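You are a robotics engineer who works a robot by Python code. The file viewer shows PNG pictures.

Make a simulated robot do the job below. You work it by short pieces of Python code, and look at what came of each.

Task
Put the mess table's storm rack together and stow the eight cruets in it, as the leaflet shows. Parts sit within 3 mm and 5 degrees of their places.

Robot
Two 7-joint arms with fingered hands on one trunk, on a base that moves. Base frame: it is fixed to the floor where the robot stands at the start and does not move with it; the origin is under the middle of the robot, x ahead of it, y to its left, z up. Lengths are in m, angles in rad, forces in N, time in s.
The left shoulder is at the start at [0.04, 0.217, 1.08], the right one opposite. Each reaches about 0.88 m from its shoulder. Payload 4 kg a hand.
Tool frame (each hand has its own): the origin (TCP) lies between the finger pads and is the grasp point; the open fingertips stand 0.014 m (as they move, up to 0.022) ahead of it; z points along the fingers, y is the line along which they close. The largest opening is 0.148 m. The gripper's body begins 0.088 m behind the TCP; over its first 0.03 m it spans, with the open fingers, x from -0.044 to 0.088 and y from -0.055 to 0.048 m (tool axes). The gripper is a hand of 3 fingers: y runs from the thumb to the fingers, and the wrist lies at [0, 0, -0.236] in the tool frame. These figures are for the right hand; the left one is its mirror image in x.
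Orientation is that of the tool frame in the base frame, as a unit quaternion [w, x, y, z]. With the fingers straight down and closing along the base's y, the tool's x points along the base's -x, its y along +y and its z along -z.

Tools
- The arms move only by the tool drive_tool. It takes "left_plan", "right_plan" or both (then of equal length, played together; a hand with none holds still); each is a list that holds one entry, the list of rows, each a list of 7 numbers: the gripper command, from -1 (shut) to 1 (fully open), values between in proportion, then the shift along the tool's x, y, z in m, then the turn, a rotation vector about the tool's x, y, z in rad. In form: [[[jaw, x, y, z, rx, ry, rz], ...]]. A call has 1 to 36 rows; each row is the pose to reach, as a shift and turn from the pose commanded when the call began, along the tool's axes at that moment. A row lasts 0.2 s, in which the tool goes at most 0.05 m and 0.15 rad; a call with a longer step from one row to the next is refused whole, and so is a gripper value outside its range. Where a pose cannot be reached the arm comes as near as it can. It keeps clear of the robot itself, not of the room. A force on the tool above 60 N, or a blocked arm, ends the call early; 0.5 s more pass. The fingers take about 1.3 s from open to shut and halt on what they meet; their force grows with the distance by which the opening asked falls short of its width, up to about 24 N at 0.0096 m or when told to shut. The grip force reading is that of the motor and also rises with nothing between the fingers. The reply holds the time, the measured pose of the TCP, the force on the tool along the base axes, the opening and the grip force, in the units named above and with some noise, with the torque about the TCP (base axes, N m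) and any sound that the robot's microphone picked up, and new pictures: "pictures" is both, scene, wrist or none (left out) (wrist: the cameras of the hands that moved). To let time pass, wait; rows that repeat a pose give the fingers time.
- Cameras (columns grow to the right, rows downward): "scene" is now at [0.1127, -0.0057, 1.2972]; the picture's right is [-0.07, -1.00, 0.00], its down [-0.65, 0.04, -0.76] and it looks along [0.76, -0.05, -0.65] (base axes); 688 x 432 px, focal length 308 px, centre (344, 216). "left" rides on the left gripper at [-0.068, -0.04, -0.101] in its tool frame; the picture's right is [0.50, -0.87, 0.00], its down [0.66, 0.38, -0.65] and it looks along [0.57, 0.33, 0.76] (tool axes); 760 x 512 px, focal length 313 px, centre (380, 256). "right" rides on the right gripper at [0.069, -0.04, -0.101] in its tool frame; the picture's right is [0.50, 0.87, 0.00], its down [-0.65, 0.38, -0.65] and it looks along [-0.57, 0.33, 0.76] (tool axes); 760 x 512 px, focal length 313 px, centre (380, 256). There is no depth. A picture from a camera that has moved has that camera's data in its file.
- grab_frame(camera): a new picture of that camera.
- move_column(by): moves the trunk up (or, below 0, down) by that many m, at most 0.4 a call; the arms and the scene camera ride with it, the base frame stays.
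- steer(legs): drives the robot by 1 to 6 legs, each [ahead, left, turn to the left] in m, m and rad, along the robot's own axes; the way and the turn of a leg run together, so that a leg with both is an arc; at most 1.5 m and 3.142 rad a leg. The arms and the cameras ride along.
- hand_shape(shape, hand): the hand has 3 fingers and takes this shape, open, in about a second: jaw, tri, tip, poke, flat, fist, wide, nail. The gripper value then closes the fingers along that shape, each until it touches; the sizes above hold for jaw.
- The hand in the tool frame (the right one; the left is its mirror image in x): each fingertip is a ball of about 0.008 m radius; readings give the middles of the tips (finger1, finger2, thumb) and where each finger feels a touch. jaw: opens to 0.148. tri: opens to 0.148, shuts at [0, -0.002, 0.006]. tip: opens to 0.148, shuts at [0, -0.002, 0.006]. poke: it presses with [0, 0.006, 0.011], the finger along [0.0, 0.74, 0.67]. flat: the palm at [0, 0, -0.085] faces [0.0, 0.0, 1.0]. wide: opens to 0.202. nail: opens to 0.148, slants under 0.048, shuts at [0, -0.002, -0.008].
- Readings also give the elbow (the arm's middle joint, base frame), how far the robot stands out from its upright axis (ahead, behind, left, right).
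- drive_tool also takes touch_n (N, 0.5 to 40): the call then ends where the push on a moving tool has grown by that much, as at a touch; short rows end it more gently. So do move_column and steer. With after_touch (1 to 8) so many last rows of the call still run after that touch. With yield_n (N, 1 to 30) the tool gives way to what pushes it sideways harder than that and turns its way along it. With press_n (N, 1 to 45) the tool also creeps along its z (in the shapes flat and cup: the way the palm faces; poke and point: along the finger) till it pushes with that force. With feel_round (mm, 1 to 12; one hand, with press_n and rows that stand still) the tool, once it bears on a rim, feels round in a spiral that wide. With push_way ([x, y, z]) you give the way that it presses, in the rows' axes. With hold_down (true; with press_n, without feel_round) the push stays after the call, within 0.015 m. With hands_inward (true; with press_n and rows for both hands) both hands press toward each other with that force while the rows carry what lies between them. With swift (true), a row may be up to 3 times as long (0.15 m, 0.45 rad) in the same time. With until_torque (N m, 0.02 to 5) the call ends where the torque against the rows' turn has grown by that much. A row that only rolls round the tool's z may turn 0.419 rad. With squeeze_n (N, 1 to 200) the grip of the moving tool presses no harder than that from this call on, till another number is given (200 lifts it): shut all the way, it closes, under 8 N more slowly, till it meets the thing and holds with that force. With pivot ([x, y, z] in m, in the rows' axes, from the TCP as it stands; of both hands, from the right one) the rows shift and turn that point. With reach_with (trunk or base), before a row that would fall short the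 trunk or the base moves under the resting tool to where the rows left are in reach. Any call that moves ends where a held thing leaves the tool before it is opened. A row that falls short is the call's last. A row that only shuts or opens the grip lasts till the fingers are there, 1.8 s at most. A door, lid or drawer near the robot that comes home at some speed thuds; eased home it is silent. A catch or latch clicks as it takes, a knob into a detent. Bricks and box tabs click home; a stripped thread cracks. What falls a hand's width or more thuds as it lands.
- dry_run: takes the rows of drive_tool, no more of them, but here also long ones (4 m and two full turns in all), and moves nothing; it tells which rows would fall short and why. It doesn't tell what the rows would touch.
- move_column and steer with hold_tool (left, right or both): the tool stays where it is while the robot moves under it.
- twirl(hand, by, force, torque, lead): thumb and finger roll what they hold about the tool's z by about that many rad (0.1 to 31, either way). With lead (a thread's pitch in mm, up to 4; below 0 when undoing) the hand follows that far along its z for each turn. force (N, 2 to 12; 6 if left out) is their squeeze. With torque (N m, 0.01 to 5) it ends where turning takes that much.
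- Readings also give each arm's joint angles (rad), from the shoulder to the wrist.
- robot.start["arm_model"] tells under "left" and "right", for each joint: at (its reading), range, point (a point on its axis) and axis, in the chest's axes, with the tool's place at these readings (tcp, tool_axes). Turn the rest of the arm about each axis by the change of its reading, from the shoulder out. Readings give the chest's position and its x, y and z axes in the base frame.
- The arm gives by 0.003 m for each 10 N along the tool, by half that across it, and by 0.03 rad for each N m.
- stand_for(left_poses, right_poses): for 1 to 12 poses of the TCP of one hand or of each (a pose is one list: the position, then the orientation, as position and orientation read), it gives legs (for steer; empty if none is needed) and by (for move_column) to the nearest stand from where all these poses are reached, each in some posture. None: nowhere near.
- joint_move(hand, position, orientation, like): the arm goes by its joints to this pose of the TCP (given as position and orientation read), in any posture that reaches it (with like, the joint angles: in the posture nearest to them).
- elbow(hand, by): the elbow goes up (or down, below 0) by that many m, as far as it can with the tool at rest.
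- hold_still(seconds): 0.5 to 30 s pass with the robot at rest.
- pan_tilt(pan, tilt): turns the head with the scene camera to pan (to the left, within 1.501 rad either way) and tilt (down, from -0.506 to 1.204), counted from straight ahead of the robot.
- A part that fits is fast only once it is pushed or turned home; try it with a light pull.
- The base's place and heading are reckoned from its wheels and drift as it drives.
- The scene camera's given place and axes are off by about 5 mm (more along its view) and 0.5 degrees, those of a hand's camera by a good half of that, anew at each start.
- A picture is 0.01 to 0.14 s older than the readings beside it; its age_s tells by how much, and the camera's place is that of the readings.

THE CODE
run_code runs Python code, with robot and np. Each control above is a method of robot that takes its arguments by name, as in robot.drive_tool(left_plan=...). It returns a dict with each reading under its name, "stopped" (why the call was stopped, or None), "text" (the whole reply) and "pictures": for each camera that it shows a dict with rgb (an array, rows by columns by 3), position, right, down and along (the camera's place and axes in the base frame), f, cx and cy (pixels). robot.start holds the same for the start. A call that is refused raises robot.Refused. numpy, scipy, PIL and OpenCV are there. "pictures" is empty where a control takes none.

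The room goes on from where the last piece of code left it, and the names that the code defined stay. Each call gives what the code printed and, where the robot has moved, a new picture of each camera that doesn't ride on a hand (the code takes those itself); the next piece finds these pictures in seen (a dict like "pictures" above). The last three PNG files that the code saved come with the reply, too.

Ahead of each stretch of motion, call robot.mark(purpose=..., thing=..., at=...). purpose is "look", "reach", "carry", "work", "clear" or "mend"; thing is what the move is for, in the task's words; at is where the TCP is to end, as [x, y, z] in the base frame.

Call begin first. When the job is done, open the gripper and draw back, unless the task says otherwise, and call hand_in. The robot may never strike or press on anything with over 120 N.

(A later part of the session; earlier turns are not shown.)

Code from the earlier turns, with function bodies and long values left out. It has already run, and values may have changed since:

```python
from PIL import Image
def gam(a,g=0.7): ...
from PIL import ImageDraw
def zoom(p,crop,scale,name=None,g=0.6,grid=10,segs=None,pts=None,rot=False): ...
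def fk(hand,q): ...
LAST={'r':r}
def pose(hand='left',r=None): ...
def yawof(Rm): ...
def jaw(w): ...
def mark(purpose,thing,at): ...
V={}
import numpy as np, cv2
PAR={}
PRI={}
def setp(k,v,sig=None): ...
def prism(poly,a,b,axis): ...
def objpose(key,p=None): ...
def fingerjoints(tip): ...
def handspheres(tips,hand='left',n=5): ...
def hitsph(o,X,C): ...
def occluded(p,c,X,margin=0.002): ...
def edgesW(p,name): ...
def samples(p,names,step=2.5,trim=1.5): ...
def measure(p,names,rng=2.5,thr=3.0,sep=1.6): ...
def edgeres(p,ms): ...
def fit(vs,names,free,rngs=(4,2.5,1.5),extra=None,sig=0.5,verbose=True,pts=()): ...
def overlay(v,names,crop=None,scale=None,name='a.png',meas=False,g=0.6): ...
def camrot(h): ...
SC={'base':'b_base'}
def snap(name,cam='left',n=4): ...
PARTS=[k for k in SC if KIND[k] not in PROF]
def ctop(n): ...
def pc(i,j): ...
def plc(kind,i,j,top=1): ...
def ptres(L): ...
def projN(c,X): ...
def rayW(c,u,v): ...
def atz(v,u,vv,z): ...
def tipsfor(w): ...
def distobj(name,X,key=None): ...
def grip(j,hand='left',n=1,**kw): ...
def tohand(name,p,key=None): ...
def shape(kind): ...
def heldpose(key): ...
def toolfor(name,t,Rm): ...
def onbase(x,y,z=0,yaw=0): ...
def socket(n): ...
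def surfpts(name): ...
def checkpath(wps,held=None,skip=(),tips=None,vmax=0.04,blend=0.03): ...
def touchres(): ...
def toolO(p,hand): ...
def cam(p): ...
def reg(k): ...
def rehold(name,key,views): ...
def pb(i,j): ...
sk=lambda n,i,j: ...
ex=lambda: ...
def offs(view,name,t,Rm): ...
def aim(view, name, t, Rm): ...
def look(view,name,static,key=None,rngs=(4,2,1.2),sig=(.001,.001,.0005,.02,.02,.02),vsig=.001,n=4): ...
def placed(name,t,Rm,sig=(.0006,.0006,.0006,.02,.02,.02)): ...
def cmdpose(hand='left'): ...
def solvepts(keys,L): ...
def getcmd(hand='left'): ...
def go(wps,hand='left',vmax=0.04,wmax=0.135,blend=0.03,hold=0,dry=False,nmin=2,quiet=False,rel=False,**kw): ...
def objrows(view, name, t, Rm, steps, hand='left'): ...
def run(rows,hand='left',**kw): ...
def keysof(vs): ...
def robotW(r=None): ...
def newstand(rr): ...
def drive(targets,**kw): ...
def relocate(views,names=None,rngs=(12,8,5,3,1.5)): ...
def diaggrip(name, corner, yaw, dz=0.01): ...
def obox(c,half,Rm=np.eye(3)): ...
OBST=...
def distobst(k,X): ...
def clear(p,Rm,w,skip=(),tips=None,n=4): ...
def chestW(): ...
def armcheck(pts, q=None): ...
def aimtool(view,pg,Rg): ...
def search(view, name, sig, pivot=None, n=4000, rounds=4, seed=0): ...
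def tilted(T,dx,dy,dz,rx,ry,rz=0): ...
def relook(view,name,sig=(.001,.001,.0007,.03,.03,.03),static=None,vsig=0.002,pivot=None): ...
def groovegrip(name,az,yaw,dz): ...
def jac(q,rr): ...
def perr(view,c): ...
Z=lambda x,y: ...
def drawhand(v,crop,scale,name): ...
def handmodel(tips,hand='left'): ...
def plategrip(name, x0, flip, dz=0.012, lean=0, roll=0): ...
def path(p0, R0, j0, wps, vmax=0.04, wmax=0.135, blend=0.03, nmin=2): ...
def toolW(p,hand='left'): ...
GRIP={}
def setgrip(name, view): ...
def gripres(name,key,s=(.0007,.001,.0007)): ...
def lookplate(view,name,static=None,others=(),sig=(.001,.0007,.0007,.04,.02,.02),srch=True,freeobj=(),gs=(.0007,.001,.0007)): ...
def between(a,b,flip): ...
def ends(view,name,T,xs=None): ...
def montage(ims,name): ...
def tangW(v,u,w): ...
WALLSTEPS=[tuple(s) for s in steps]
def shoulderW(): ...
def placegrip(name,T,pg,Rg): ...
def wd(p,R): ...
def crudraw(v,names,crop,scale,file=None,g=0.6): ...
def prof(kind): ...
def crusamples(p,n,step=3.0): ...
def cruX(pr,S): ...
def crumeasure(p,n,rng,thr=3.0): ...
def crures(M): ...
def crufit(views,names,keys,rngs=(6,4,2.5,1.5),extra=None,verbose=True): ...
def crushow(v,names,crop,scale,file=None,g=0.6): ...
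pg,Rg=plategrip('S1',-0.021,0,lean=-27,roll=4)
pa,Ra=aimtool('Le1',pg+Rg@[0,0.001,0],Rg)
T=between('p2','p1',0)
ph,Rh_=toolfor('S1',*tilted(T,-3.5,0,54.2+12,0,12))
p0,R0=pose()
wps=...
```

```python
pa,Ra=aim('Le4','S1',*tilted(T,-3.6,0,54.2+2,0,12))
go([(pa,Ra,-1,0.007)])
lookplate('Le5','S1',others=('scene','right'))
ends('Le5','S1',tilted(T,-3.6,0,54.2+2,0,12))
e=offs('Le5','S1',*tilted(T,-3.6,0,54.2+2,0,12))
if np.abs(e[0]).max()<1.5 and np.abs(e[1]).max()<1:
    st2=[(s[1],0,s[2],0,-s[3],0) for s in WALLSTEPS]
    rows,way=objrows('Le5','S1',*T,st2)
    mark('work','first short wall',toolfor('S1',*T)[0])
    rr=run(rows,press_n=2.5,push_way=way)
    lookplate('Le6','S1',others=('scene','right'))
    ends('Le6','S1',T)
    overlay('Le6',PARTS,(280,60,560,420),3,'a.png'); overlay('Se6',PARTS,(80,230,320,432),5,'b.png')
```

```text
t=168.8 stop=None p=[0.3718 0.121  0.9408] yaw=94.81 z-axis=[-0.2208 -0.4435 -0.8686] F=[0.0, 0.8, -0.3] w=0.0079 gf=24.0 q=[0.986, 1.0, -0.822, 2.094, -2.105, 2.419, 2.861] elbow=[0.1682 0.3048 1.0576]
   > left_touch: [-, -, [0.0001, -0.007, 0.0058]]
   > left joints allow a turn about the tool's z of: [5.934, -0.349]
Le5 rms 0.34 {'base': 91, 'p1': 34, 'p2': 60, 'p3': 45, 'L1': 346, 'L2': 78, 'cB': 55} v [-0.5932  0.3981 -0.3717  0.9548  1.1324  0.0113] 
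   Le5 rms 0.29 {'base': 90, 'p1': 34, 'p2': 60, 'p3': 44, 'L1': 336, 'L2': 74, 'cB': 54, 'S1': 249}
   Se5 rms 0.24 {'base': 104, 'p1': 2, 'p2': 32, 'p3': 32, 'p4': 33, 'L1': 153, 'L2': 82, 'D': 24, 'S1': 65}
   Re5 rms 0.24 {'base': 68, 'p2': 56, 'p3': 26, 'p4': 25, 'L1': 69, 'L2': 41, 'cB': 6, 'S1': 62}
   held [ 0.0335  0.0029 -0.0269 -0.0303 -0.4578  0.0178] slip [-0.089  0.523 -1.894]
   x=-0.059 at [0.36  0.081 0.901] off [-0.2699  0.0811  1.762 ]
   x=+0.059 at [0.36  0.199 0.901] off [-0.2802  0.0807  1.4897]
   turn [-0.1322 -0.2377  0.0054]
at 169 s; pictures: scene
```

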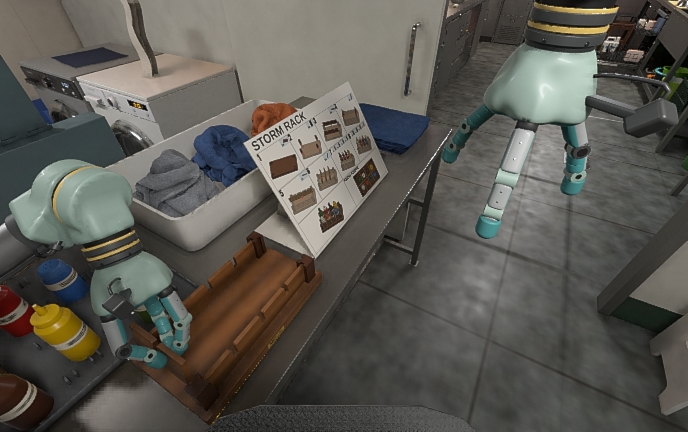

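```python
st2=[(s[1],0,s[2]-0.5,0,-s[3],0) for s in WALLSTEPS]
rows,way=objrows('Le5','S1',*T,st2)
mark('work','first short wall',toolfor('S1',*T)[0])
rr=run(rows,press_n=2.5,push_way=way)
lookplate('Le6','S1',others=('scene','right'))
ends('Le6','S1',T)
overlay('Le6',PARTS,(280,60,560,420),3,'a.png'); overlay('Se6',PARTS,(80,230,320,432),5,'b.png')
```

```text
t=172.2 stop=None p=[0.3678 0.1207 0.9311] yaw=89.31 z-axis=[-0.0443 -0.4386 -0.8976] F=[-0.3, 0.1, -1.1] w=0.0079 gf=23.7 q=[0.808, 1.082, -0.639, 2.217, -2.058, 2.21, 2.896] elbow=[0.1239 0.3027 1.0473]
   > left_touch: [-, -, [0.0002, -0.0078, 0.006]]
   > left joints allow a turn about the tool's z of: [5.934, -0.524]
Le6 rms 0.40 {'base': 126, 'p1': 71, 'p2': 84, 'p3': 92, 'L1': 298, 'L2': 85} v [-0.3645  0.137  -0.4741  0.6174  0.7388 -0.6232] 
   Le6 rms 0.35 {'base': 126, 'p1': 67, 'p2': 84, 'p3': 91, 'L1': 292, 'L2': 80, 'S1': 239}
   Se6 rms 0.22 {'base': 98, 'p1': 15, 'p2': 31, 'p3': 31, 'p4': 35, 'L1': 152, 'L2': 95, 'D': 3, 'cB': 1, 'S1': 58}
   Re6 rms 0.22 {'base': 68, 'p2': 55, 'p3': 27, 'p4': 26, 'L1': 69, 'L2': 40, 'D': 2, 'cB': 2, 'S1': 51}
   held [ 0.0335  0.0032 -0.0269 -0.0228 -0.4574  0.0213] slip [-0.1037  0.5142 -1.8769]
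   x=-0.059 at [0.363 0.08  0.845] off [-0.2557 -0.2668 46.366 ]
   x=+0.059 at [0.364 0.199 0.845] off [-0.3992 -0.2676 46.8037]
   turn [0.2125 0.7727 0.071 ]
at 172 s; pictures: scene, a.png, b.png
```

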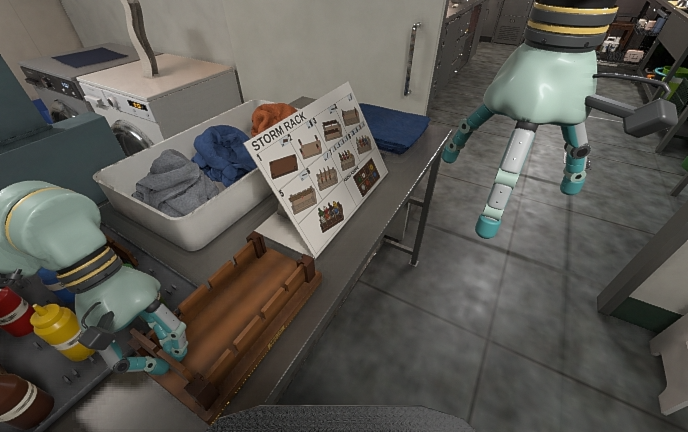

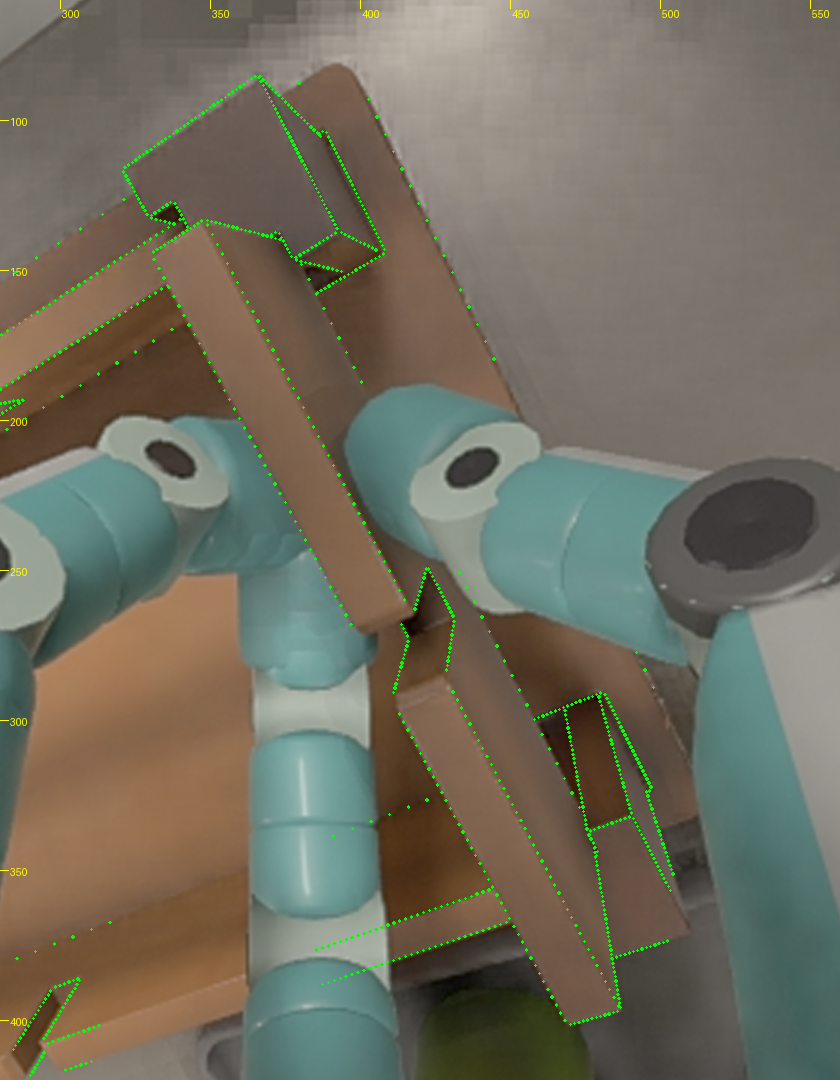

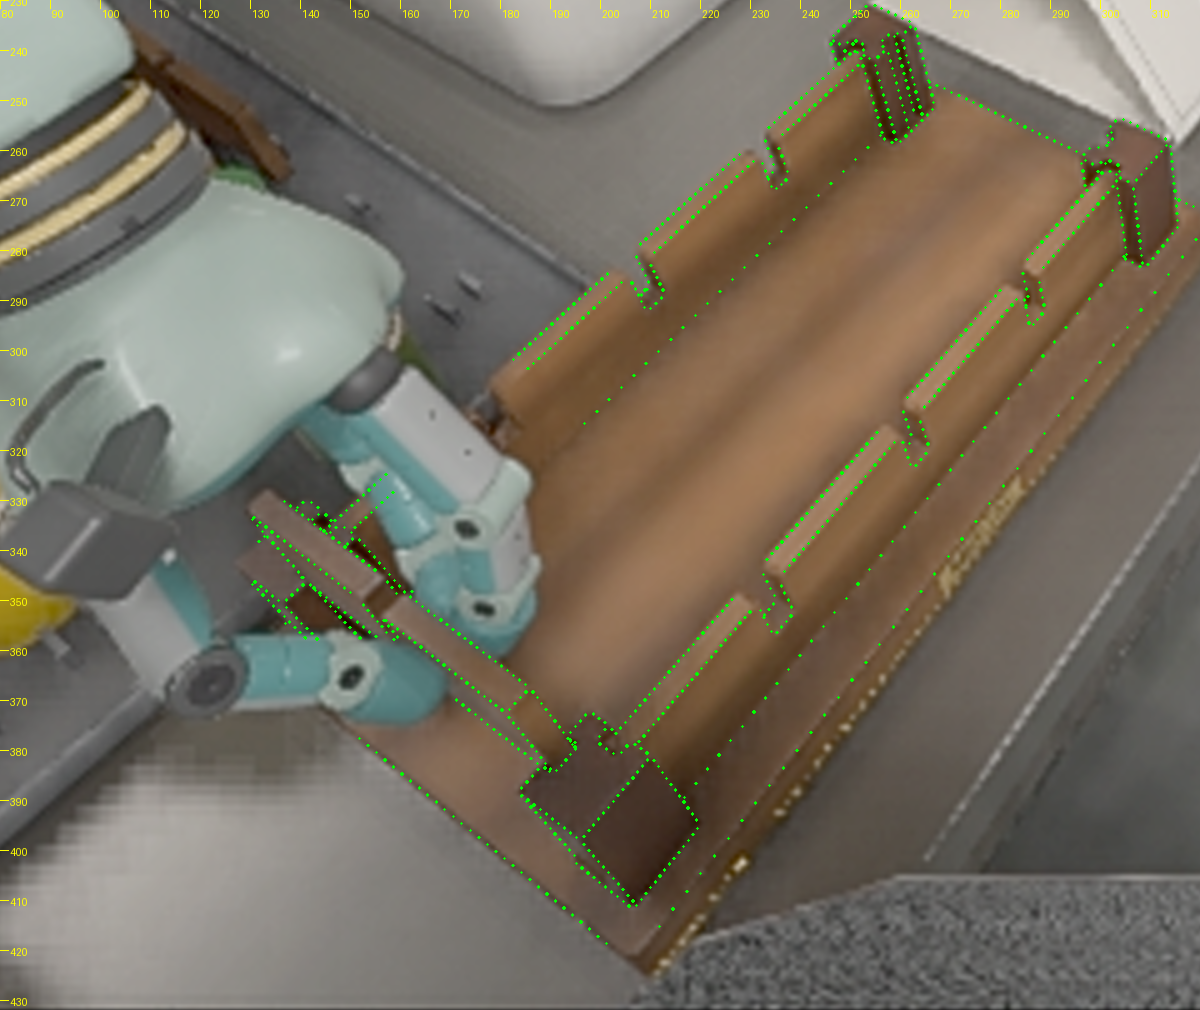

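```python
pa,Ra=aim('Le6','S1',*tilted(T,0,0,-2.5,0,0))
checkpath([(pa,Ra,-1)],skip=('S1',))
armcheck(go([(pa,Ra,-1)],rel=True,vmax=0.005,dry=True))
print(chestW()[0])
```

```text
clear ('hand', 'p2') (10.6, array([0.368, 0.121, 0.882]))
  clear ('hand', 'p1') (12.7, array([0.368, 0.121, 0.882]))
  clear ('hand', 'L2') (16.5, array([0.368, 0.121, 0.882]))
  clear ('hand', 'L1') (19.0, array([0.368, 0.121, 0.882]))
  clear ('hand', 'base') (19.3, array([0.368, 0.121, 0.882]))
12 rows: every row is in reach
  arm: least clearance (np.float64(0.025), 'brown') ik error 0.0001 last q [ 0.67  1.08 -0.66  2.18 -2.11  2.09  2.86] elbow [0.113  0.295  1.0263]
[ 0.2244 -0.2503  1.1587]
at 172 s; pictures: scene
```

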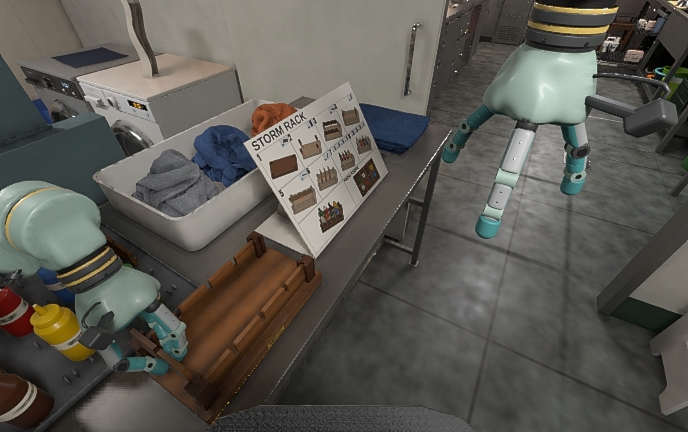

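```python
p=V['Re6']; c=cam(p); cc,Rc=chestW(); J=fk('left',LAST['r']['left_joint angles'])[2]@Rc.T+cc; print(J)
pts=[tuple(q) for q in projN(c,np.linspace(J[3],J[5],20))[0]]+[tuple(q) for q in projN(c,np.linspace(J[1],J[3],20))[0]]
q=projN(c,np.array([[0.2165,0.3037,0.96]]))[0][0]; print(q)
zoom(p,(0,0,760,512),1.8,'a.png',pts=pts+[(q[0],q[1],(255,0,0))])
```

```text
[[ 0.183  -0.1057  1.1595]
 [ 0.1484 -0.0446  1.1595]
 [ 0.1331  0.0579  1.1239]
 [ 0.1258  0.3036  1.0474]
 [ 0.2147  0.2954  1.0763]
 [ 0.3741  0.2219  1.146 ]
 [ 0.3719  0.1979  1.0966]]
[856.6797 276.7178]
at 172 s; pictures: a.png
```

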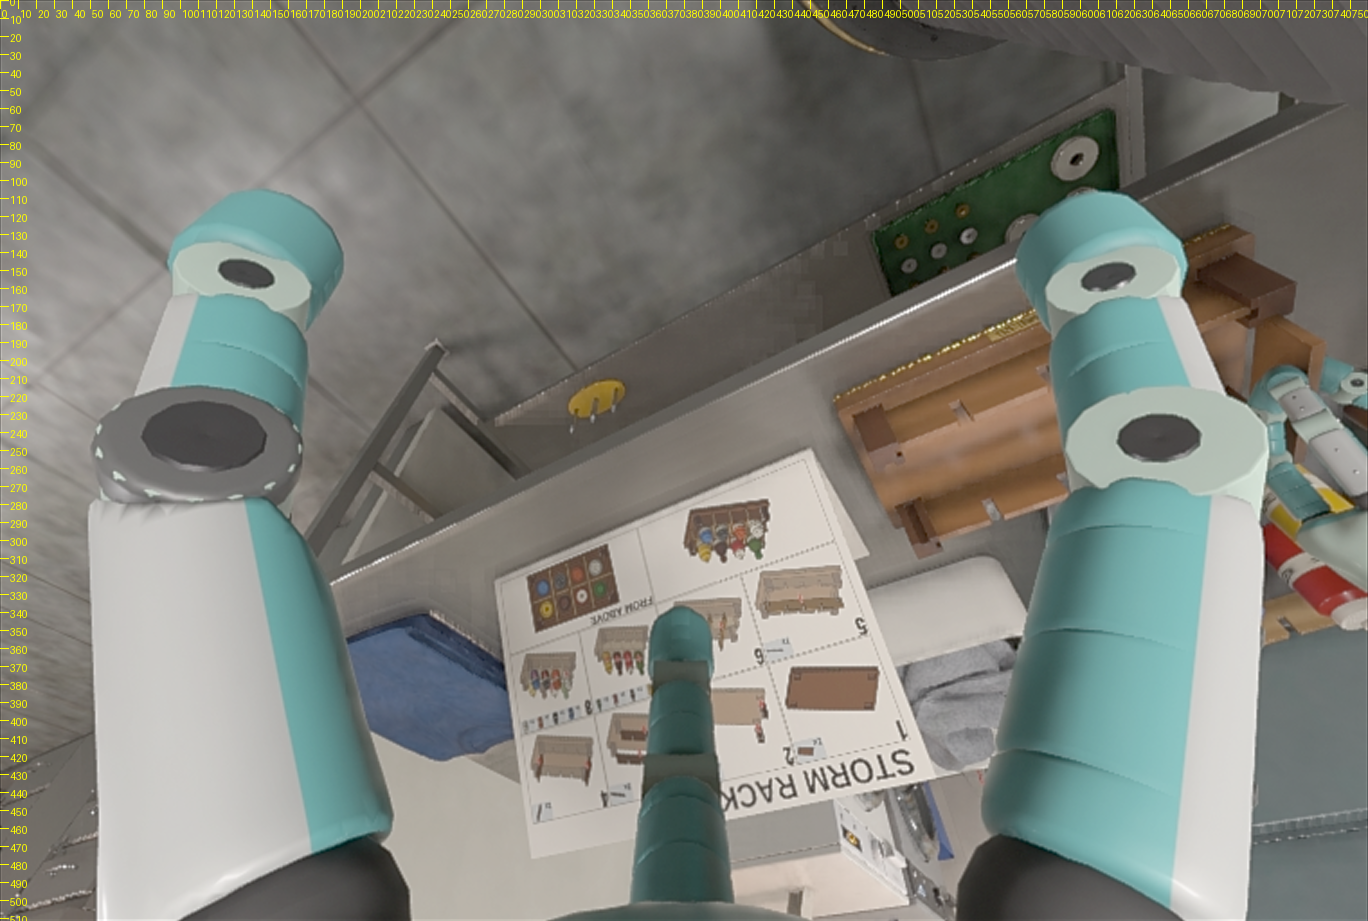

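```python
go([(pa,Ra,-1)],rel=True,vmax=0.005,touch_n=5)
lookplate('Le7','S1',others=('scene','right'))
ends('Le7','S1',T)
```

```text
t=175.2 stop=stopped in row 12 (left hand): the force on the tool changed by as much as was asked; the commanded pose now lies on the row's line, as far along as the tool got p=[0.3675 0.12   0.8843] yaw=89.10 z-axis=[-0.0352 -0.4414 -0.8966] F=[-0.5, 0.1, 3.1] w=0.0079 gf=23.9 q=[0.679, 1.084, -0.653, 2.203, -2.105, 2.091, 2.878] elbow=[0.1104 0.296  1.0275]
   > left_touch: [-, -, [0.0001, -0.007, 0.0059]]
   > left joints allow a turn about the tool's z of: [5.934, -0.524]
   > stopped in row 12 (left hand): the force on the tool changed by as much as was asked; the commanded pose now lies on the row's line, as far along as the tool got
Le7 rms 0.49 {'base': 125, 'p1': 119, 'p2': 190, 'p3': 36, 'L1': 342, 'L2': 27} v [-0.3694  0.5685  0.4942 -0.6897  0.6564 -0.9946] 
   Le7 rms 0.41 {'base': 122, 'p1': 98, 'p2': 167, 'p3': 36, 'L1': 337, 'L2': 24, 'S1': 198}
   Se7 rms 0.20 {'base': 97, 'p1': 6, 'p2': 29, 'p3': 31, 'p4': 34, 'L1': 154, 'L2': 97, 'D': 2, 'cB': 1, 'S1': 34}
   Re7 rms 0.23 {'base': 68, 'p2': 56, 'p3': 26, 'p4': 26, 'L1': 71, 'L2': 40, 'S1': 14}
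   held [ 0.0339  0.0031 -0.0283 -0.0129 -0.4316  0.015 ] slip [ 0.9246  0.8174 -1.3316]
   x=-0.059 at [0.363 0.08  0.845] off [-0.5846 -0.9239  0.852 ]
   x=+0.059 at [0.364 0.199 0.845] off [ 0.2319 -0.9702 -2.3236]
   turn [-1.536   0.7895 -0.4065]
at 175 s; pictures: scene
```

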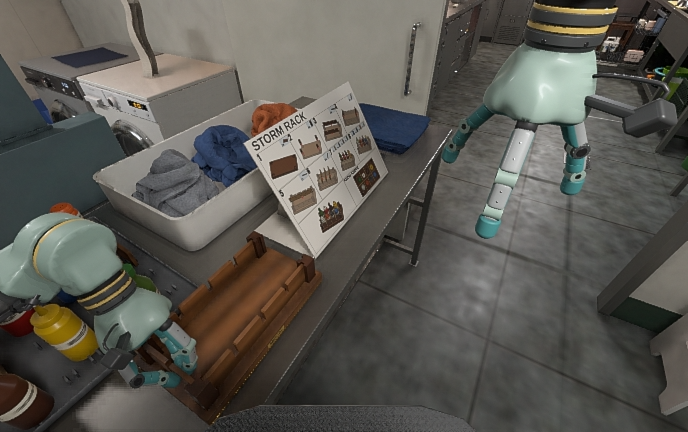

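```python
p0,R0=pose()
print(clear(p0,R0,0.026,skip=('S1',)))
mark('clear','first short wall',p0+[0,0,0.06])
grip(jaw(0.026))
placed('S1',*T); snap('Le8'); snap('Se8','scene'); V['Se8']['pair']='Le8'
for v in('Le8','Se8'): PRI['v_'+v]=(np.zeros(6),np.array([.002]*3+[.001]*3))
fit(['Le8','Se8'],PARTS,['f_S1','v_Le8','v_Se8'],rngs=(4,2,1.2),verbose=False); print(offs('Le8','S1',*T))
overlay('Le8',PARTS,(200,0,660,460),2.5,'a.png')
```

```text
[('p2', 4.9), ('p1', 12.7), ('L1', 12.7), ('L2', 13.2)]
t=177.6 stop=None p=[0.3673 0.1215 0.885 ] yaw=89.10 z-axis=[-0.0352 -0.4414 -0.8966] F=[0.5, 0.6, -0.4] w=0.0273 gf=0.1 q=[0.681, 1.086, -0.654, 2.197, -2.105, 2.091, 2.875] elbow=[0.1119 0.2911 1.0309]
   > left_mean force: [0.03, 0.38, 0.43]
   > right_mean force: [0.1, -0.03, 0.15]
   > left joints allow a turn about the tool's z of: [5.934, -0.524]
   tips [[-0.0181, 0.01, 0.0064], [0.0182, 0.011, 0.0061], [-0.0001, -0.0223, 0.0058]] torque [0.01, 0.02, 0.0]
(array([-0.0031,  0.7155, -0.8664]), array([1.1878, 0.3663, 0.3752]))
at 178 s; pictures: scene, a.png
```

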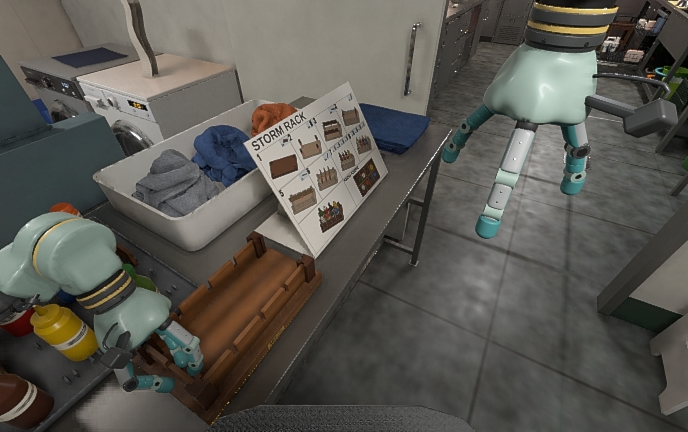

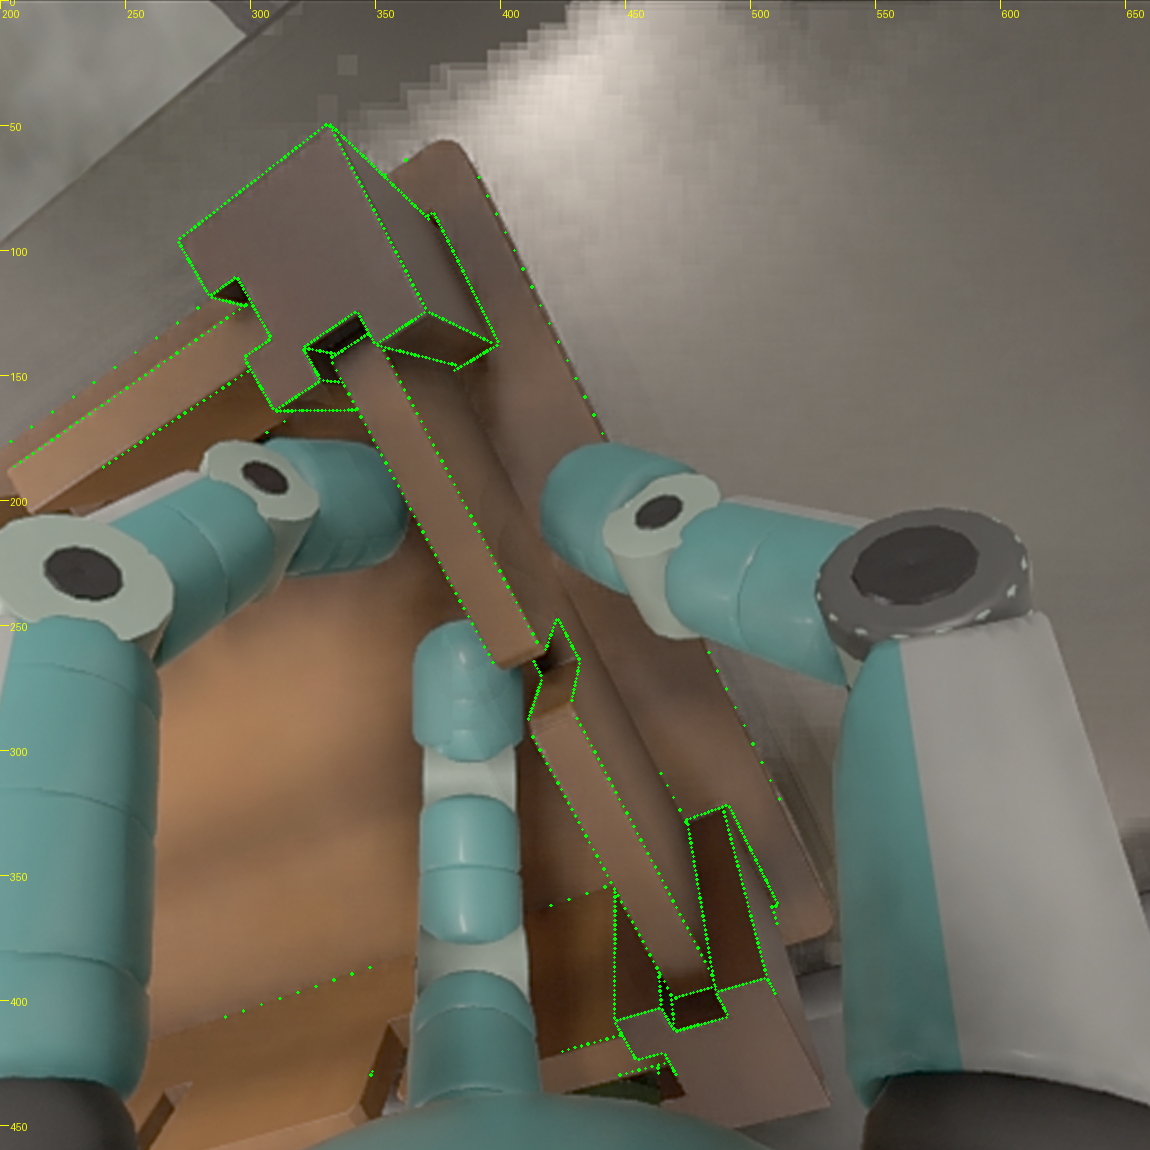

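```python
def topview(v,z,box=(0.22,0.40,0.54,0.72),res=0.0005,g=0.5):
    p=V[v]; xs=np.arange(box[0],box[2],res); ys=np.arange(box[3],box[1],-res); X,Y=np.meshgrid(xs,ys)
    q,zz=projN(cam(p),np.stack([X,Y,np.full_like(X,z)],-1)); q[zz<0.01]=-10
    a=cv2.remap(gam(p['rgb'],g),(q[...,0]-.5).astype(np.float32),(q[...,1]-.5).astype(np.float32),cv2.INTER_CUBIC)
    im=Image.fromarray(a); d=ImageDraw.Draw(im)
    for x in np.arange(np.ceil(box[0]/0.02)*0.02,box[2],0.02):
        u=(x-box[0])/res; d.line([(u,0),(u,8)],fill=(255,255,0)); d.text((u+2,8),'%.2f'%x,fill=(255,255,0))
        for y in np.arange(np.ceil(box[1]/0.02)*0.02,box[3],0.02):
            w=(box[3]-y)/res; d.point([(u,w)],fill=(255,255,0))
    for y in np.arange(np.ceil(box[1]/0.02)*0.02,box[3],0.02):
        w=(box[3]-y)/res; d.text((2,w-5),'%.2f'%y,fill=(255,255,0))
    return im
montage([topview(v,0.8241) for v in('Lb12','Lb9')],'a.png')
montage([topview(v,0.8241) for v in('Ld1','Sd8')],'b.png')
print(robot.start['text'][:3000])
```

```text
time: 0.0
left_position: [0.4597, 0.2475, 1.0976]
left_orientation: [-0.001, -0.001, 1.0, -0.001]
left_ft_force: [0.0, 0.1, 0.3]
left_ft_torque: [-0.02, 0.03, -0.03]
left_grip_width: 0.148
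left_gripper_force: 0.1
left_shape: jaw
left_fingertips: [[-0.0713, 0.0409, 0.006], [0.0705, 0.0413, 0.0064], [-0.0003, -0.0821, 0.0057]]
left_joint angles: [2.182, 0.749, -1.663, 1.639, -1.977, 2.358, -1.513]
left_elbow: [0.275, 0.4413, 1.2424]
right_position: [0.4106, -0.1893, 1.0951]
right_orientation: [0.0, 0.0, 1.0, 0.0]
right_ft_force: [-0.6, 0.2, 0.7]
right_ft_torque: [0.02, 0.02, -0.02]
right_grip_width: 0.148
right_gripper_force: 0.0
right_shape: jaw
right_fingertips: [[0.0709, 0.0401, 0.006], [-0.0713, 0.0405, 0.0061], [-0.0001, -0.0816, 0.0058]]
right_joint angles: [2.063, 0.689, -1.401, 1.827, -2.018, 2.47, 1.871]
right_elbow: [0.3054, -0.4267, 1.2276]
trunk travel left (down, up): [-0.25, 0.256]
robot x, y, heading: [-0.0017, 0.0012, -0.003]
stands out: [0.554, 0.276, 0.514, 0.495]
chest position: [0.0041, -0.0012, 1.0789]
chest axes: [[1.0, 0.0, -0.0042], [0.0, 1.0, -0.0002], [0.0042, 0.0002, 1.0]]
head pan, tilt: [-0.068, 0.705]
at 178 s; pictures: a.png, b.png
```

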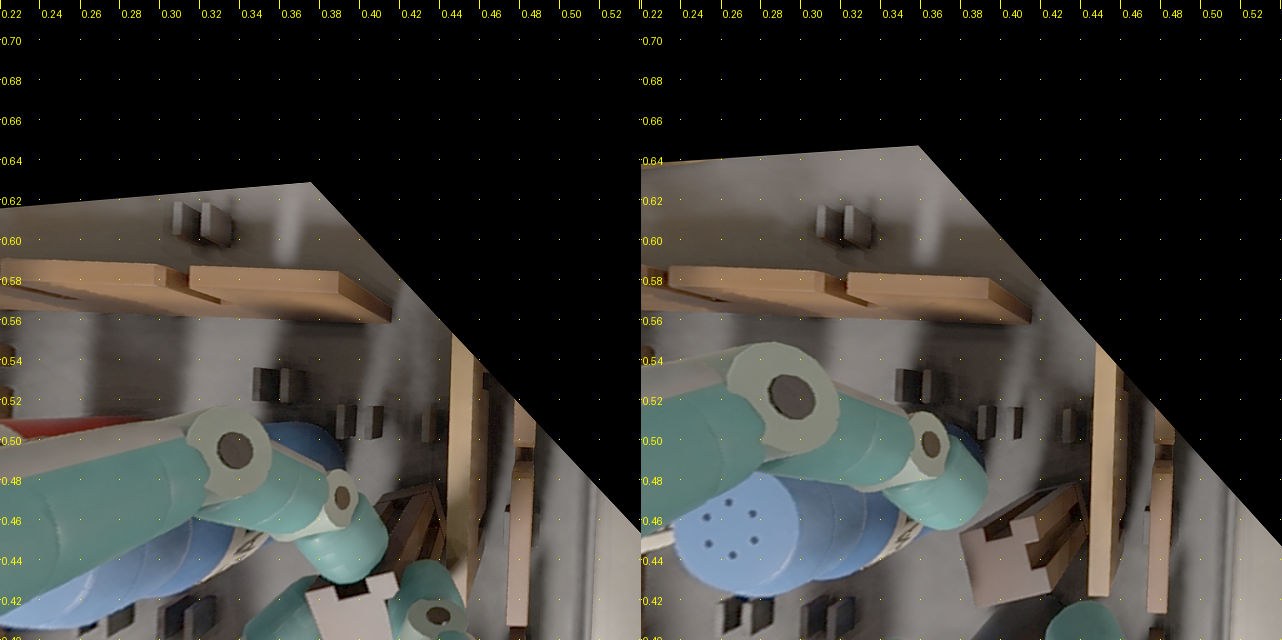

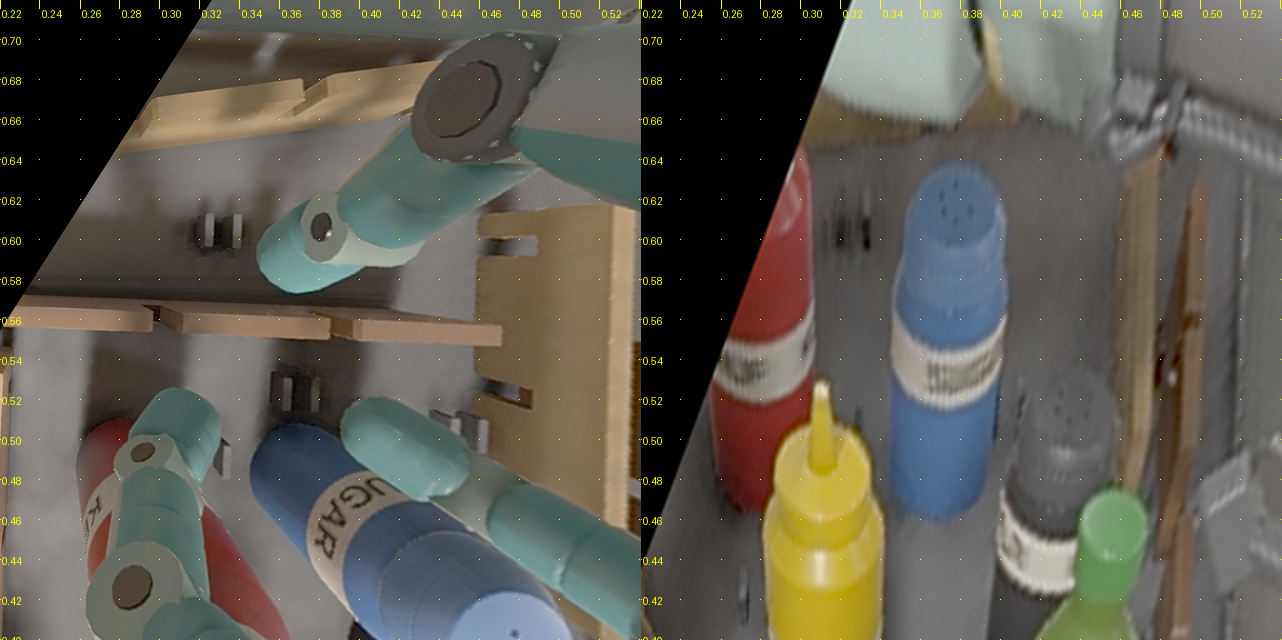

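```python
for i,(x,y) in enumerate([(0.364,0.526),(0.403,0.509),(0.443,0.507),(0.325,0.604),(0.325,0.49),(0.4753+0.001,0.3484+0.028),(0.4753-0.001,0.3484-0.028)]):
    OBST['clip%d'%i]=(np.array([x,y,0.8241+0.006]),np.array([0.010,0.009,0.006]),np.eye(3))
SHB2=np.array([0.265,-0.021,1.12]); sh=SHB2
keepC=PAR['t_cC'].copy(); print(keepC,PAR['t_S2'])
def bestgrips(name,x0s,flips,leans,rolls,w=0.03,dz=0.012,place=None,wp=0.024,skip=('table',),top=8,wmax=0.635):
    out=[]
    for flip in flips:
      for x0 in x0s:
        for rl in rolls:
          for lean in leans:
            pg,Rg=plategrip(name,x0,flip,dz=dz,lean=lean,roll=rl)
            if wd(pg,Rg)>wmax: continue
            cl=min((clear(pg+[0,0,d],Rg,w,skip=(name,)+skip,n=1)[0] for d in(0,0.02,0.045)),key=lambda a:a[1])
            if place:
                for f2,Tt in enumerate(place):
                    pp,Rp=placegrip(name,Tt,pg,Rg); c2=min((clear(pp+[0,0,d],Rp,wp,skip=(name,),n=1)[0] for d in(0,0.06)),key=lambda a:a[1])
                    out.append((min(cl[1],c2[1]),'flip',flip,x0,'roll',rl,'lean',lean,cl,round(float(wd(pg,Rg)),3),'f2',f2,round(yawof(Rp)),c2,round(float(wd(pp,Rp)),3)))
            else: out.append((cl[1],'flip',flip,x0,'roll',rl,'lean',lean,cl,round(float(wd(pg,Rg)),3)))
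    out.sort(key=lambda a:-a[0])
    for o_ in out[:top]: print(o_)
    return out
print('cC now'); _=bestgrips('cC',(0.045,0.052,0.06),(0,1),(-20,-10,0,10,20),(-5,0,5))
PL=[between('p3','p4',0),between('p3','p4',1)]
PAR['t_cC']=np.array([0.423,0.535,1.571]); print('lane: cC',); _=bestgrips('cC',(0.052,),(1,),(-20,-10,0,10,20),(-5,0,5),top=4)
print('lane: S2'); _=bestgrips('S2',(0.02,-0.02),(0,1),(-28,-20,0,20,28),(-5,0,5),place=PL)
PAR['t_cC']=np.array([0.33,0.565,-0.04]); print('L2 line: S2'); _=bestgrips('S2',(0.02,-0.02),(0,1),(-28,-20,0,20,28),(-5,0,5),place=PL)
PAR['t_cC']=keepC.copy()
```

```text
[0.46   0.5288 1.5397] [0.4818 0.4978 1.5294]
cC now
(17.4, 'flip', 1, 0.06, 'roll', 5, 'lean', -10, ('orange', 17.4), 0.594)
(16.6, 'flip', 1, 0.06, 'roll', -5, 'lean', -20, ('S2', 16.6), 0.568)
(16.2, 'flip', 1, 0.06, 'roll', 0, 'lean', -20, ('S2', 16.2), 0.561)
(15.9, 'flip', 1, 0.06, 'roll', 0, 'lean', -10, ('orange', 15.9), 0.6)
(15.9, 'flip', 1, 0.06, 'roll', 5, 'lean', -20, ('S2', 15.9), 0.556)
(14.3, 'flip', 1, 0.06, 'roll', -5, 'lean', -10, ('orange', 14.3), 0.606)
(13.4, 'flip', 1, 0.052, 'roll', 5, 'lean', 0, ('S2', 13.4), 0.627)
(13.3, 'flip', 1, 0.052, 'roll', 0, 'lean', 0, ('S2', 13.3), 0.632)
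lane: cC
(25.7, 'flip', 1, 0.052, 'roll', 0, 'lean', 0, ('blue', 25.7), 0.627)
(24.9, 'flip', 1, 0.052, 'roll', -5, 'lean', 0, ('S2', 24.9), 0.633)
(23.5, 'flip', 1, 0.052, 'roll', 5, 'lean', 0, ('blue', 23.5), 0.623)
(19.1, 'flip', 1, 0.052, 'roll', -5, 'lean', -10, ('blue', 19.1), 0.593)
lane: S2
(7.6, 'flip', 1, 0.02, 'roll', 0, 'lean', -28, ('clip2', 10.3), 0.476, 'f2', 1, 90, ('leaflet', 7.6), 0.453)
(7.6, 'flip', 1, 0.02, 'roll', 5, 'lean', -28, ('cC', 7.6), 0.469, 'f2', 0, -89, ('p4', 8.0), 0.353)
(7.2, 'flip', 1, 0.02, 'roll', -5, 'lean', -28, ('bin', 7.3), 0.485, 'f2', 1, 88, ('p4', 7.2), 0.437)
(5.5, 'flip', 0, 0.02, 'roll', 5, 'lean', 20, ('cC', 13.1), 0.515, 'f2', 1, -91, ('p3', 5.5), 0.411)
(5.5, 'flip', 1, -0.02, 'roll', 5, 'lean', 20, ('clip2', 11.4), 0.615, 'f2', 0, -91, ('p3', 5.5), 0.411)
(5.4, 'flip', 0, -0.02, 'roll', 5, 'lean', -20, ('cC', 12.2), 0.63, 'f2', 0, 91, ('p3', 5.4), 0.454)
(5.4, 'flip', 1, 0.02, 'roll', 5, 'lean', -20, ('cC', 10.8), 0.496, 'f2', 1, 91, ('p3', 5.4), 0.454)
(5.2, 'flip', 0, 0.02, 'roll', 5, 'lean', 20, ('cC', 13.1), 0.515, 'f2', 0, 89, ('p4', 5.2), 0.406)
L2 line: S2
(8.0, 'flip', 1, 0.02, 'roll', 5, 'lean', -28, ('clip2', 9.3), 0.469, 'f2', 0, -89, ('p4', 8.0), 0.353)
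(7.6, 'flip', 1, 0.02, 'roll', 0, 'lean', -28, ('clip2', 10.3), 0.476, 'f2', 1, 90, ('leaflet', 7.6), 0.453)
(7.2, 'flip', 1, 0.02, 'roll', -5, 'lean', -28, ('bin', 7.3), 0.485, 'f2', 1, 88, ('p4', 7.2), 0.437)
(5.5, 'flip', 0, 0.02, 'roll', 5, 'lean', 20, ('clip2', 18.2), 0.515, 'f2', 1, -91, ('p3', 5.5), 0.411)
(5.5, 'flip', 1, -0.02, 'roll', 5, 'lean', 20, ('clip2', 11.4), 0.615, 'f2', 0, -91, ('p3', 5.5), 0.411)
(5.4, 'flip', 0, -0.02, 'roll', 5, 'lean', -20, ('clip2', 23.7), 0.63, 'f2', 0, 91, ('p3', 5.4), 0.454)
(5.4, 'flip', 1, 0.02, 'roll', 5, 'lean', -20, ('clip2', 11.4), 0.496, 'f2', 1, 91, ('p3', 5.4), 0.454)
(5.2, 'flip', 0, 0.02, 'roll', 5, 'lean', 20, ('clip2', 18.2), 0.515, 'f2', 0, 89, ('p4', 5.2), 0.406)
at 178 s; pictures: none, as the robot has not moved
```

```python
sh=shoulderW(); print(sh)
print('cC now'); _=bestgrips('cC',(0.056,0.06,0.064),(1,),(-30,-25,-20),(0,5))
PAR['t_cC']=np.array([0.423,0.535,1.571]); print('lane: cC',); _=bestgrips('cC',(0.06,),(1,),(-30,-25,-20),(0,5),top=6)
for rl in(0,2,4):
  for lean in (-22,-25,-28,-32):
    pg,Rg=plategrip('S2',0.02,1,lean=lean,roll=rl); pp,Rp=placegrip('S2',PL[0],pg,Rg)
    print(rl,lean,clear(pg,Rg,0.03,skip=('S2','table'),n=3),round(wd(pg,Rg),3),'|',clear(pp,Rp,0.024,skip=('S2',),n=3),clear(pp+[0,0,0.06],Rp,0.008,skip=('S2',),n=1),round(wd(pp,Rp),3))
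PAR['t_cC']=keepC.copy()
```

```text
[ 0.1484 -0.0446  1.1594]
cC now
(18.0, 'flip', 1, 0.064, 'roll', 0, 'lean', -25, ('S2', 18.0), 0.622)
(18.0, 'flip', 1, 0.064, 'roll', 5, 'lean', -20, ('orange', 18.0), 0.629)
(17.8, 'flip', 1, 0.064, 'roll', 5, 'lean', -25, ('S2', 17.8), 0.613)
(16.3, 'flip', 1, 0.064, 'roll', 0, 'lean', -30, ('S2', 16.3), 0.607)
(16.2, 'flip', 1, 0.06, 'roll', 0, 'lean', -20, ('S2', 16.2), 0.635)
(15.9, 'flip', 1, 0.06, 'roll', 5, 'lean', -20, ('S2', 15.9), 0.626)
(15.9, 'flip', 1, 0.064, 'roll', 5, 'lean', -30, ('S2', 15.9), 0.598)
(14.5, 'flip', 1, 0.06, 'roll', 0, 'lean', -25, ('S2', 14.5), 0.619)
lane: cC
(19.0, 'flip', 1, 0.06, 'roll', 0, 'lean', -20, ('blue', 19.0), 0.623)
(18.2, 'flip', 1, 0.06, 'roll', 5, 'lean', -20, ('blue', 18.2), 0.615)
(16.6, 'flip', 1, 0.06, 'roll', 0, 'lean', -25, ('blue', 16.6), 0.607)
(15.2, 'flip', 1, 0.06, 'roll', 5, 'lean', -25, ('blue', 15.2), 0.599)
(13.6, 'flip', 1, 0.06, 'roll', 0, 'lean', -30, ('blue', 13.6), 0.592)
(11.7, 'flip', 1, 0.06, 'roll', 5, 'lean', -30, ('blue', 11.7), 0.583)
0 -22 [('bin', 10.8), ('clip2', 11.7), ('cC', 13.7)] 0.579 | [('leaflet', 3.5), ('p4', 5.5), ('p3', 12.4)] [('leaflet', 25.5)] 0.498
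0 -25 [('bin', 10.9), ('clip2', 11.0), ('cC', 12.2)] 0.57 | [('leaflet', 4.2), ('p4', 6.8), ('p3', 10.9)] [('leaflet', 26.2)] 0.496
0 -28 [('clip2', 10.3), ('cC', 10.9), ('bin', 11.0)] 0.561 | [('leaflet', 5.0), ('p4', 8.0), ('p3', 9.5)] [('leaflet', 26.8)] 0.495
0 -32 [('clip2', 9.1), ('cC', 10.0), ('bin', 11.1)] 0.551 | [('leaflet', 6.0), ('p3', 7.6), ('L1', 8.1)] [('leaflet', 27.4)] 0.493
2 -22 [('clip2', 11.4), ('cC', 12.1), ('bin', 12.5)] 0.575 | [('leaflet', 5.4), ('p4', 5.6), ('p3', 13.2)] [('leaflet', 26.9)] 0.49
2 -25 [('cC', 10.7), ('clip2', 10.7), ('bin', 12.5)] 0.566 | [('leaflet', 6.2), ('p4', 6.8), ('p3', 11.9)] [('leaflet', 27.5)] 0.488
2 -28 [('cC', 9.6), ('clip2', 9.9), ('bin', 12.6)] 0.557 | [('leaflet', 6.9), ('p4', 8.0), ('L1', 10.2)] [('leaflet', 28.0)] 0.487
2 -32 [('clip2', 8.8), ('cC', 8.8), ('bin', 12.7)] 0.546 | [('leaflet', 8.0), ('L1', 8.0), ('p3', 8.7)] [('leaflet', 28.6)] 0.485
4 -22 [('cC', 10.5), ('clip2', 11.1), ('bin', 14.1)] 0.57 | [('p4', 5.7), ('leaflet', 7.4), ('L2', 13.2)] [('leaflet', 28.2)] 0.482
4 -25 [('cC', 9.2), ('clip2', 10.4), ('bin', 14.2)] 0.561 | [('p4', 6.8), ('leaflet', 8.1), ('L1', 12.0)] [('leaflet', 28.7)] 0.48
4 -28 [('cC', 8.2), ('clip2', 9.5), ('bin', 14.3)] 0.553 | [('p4', 8.0), ('leaflet', 8.9), ('L1', 10.2)] [('leaflet', 29.2)] 0.479
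4 -32 [('cC', 7.8), ('clip2', 8.4), ('bin', 14.4)] 0.542 | [('L1', 7.9), ('p4', 9.4), ('p3', 9.8)] [('leaflet', 29.8)] 0.478
at 178 s; pictures: none, as the robot has not moved
```

```python
def obspts(v,names):
    pts=[]
    for k in names:
        c,h,Rm=OBST[k]; cs=[np.array([a,b,d])*h for a in(-1,1) for b in(-1,1) for d in(-1,1)]
        for i in range(8):
            for j in range(i):
                if (cs[i]!=cs[j]).sum()==1:
                    X=np.linspace(cs[i],cs[j],60)@Rm.T+c; q,z=projN(cam(V[v]),X); pts+=[tuple(a) for a in q[z>0.02]]
    return pts
zoom(V['Se8'],(80,70,400,300),4,'a.png',pts=obspts('Se8',['leaflet','bin']))
zoom(V['Re7'],(380,200,620,480),4,'b.png',pts=obspts('Re7',['leaflet','bin']))
zoom(V['Le1'],(0,100,420,512),2.5,'c.png',pts=obspts('Le1',['leaflet','bin']))
```

```text
at 178 s; pictures: a.png, b.png, c.png
```

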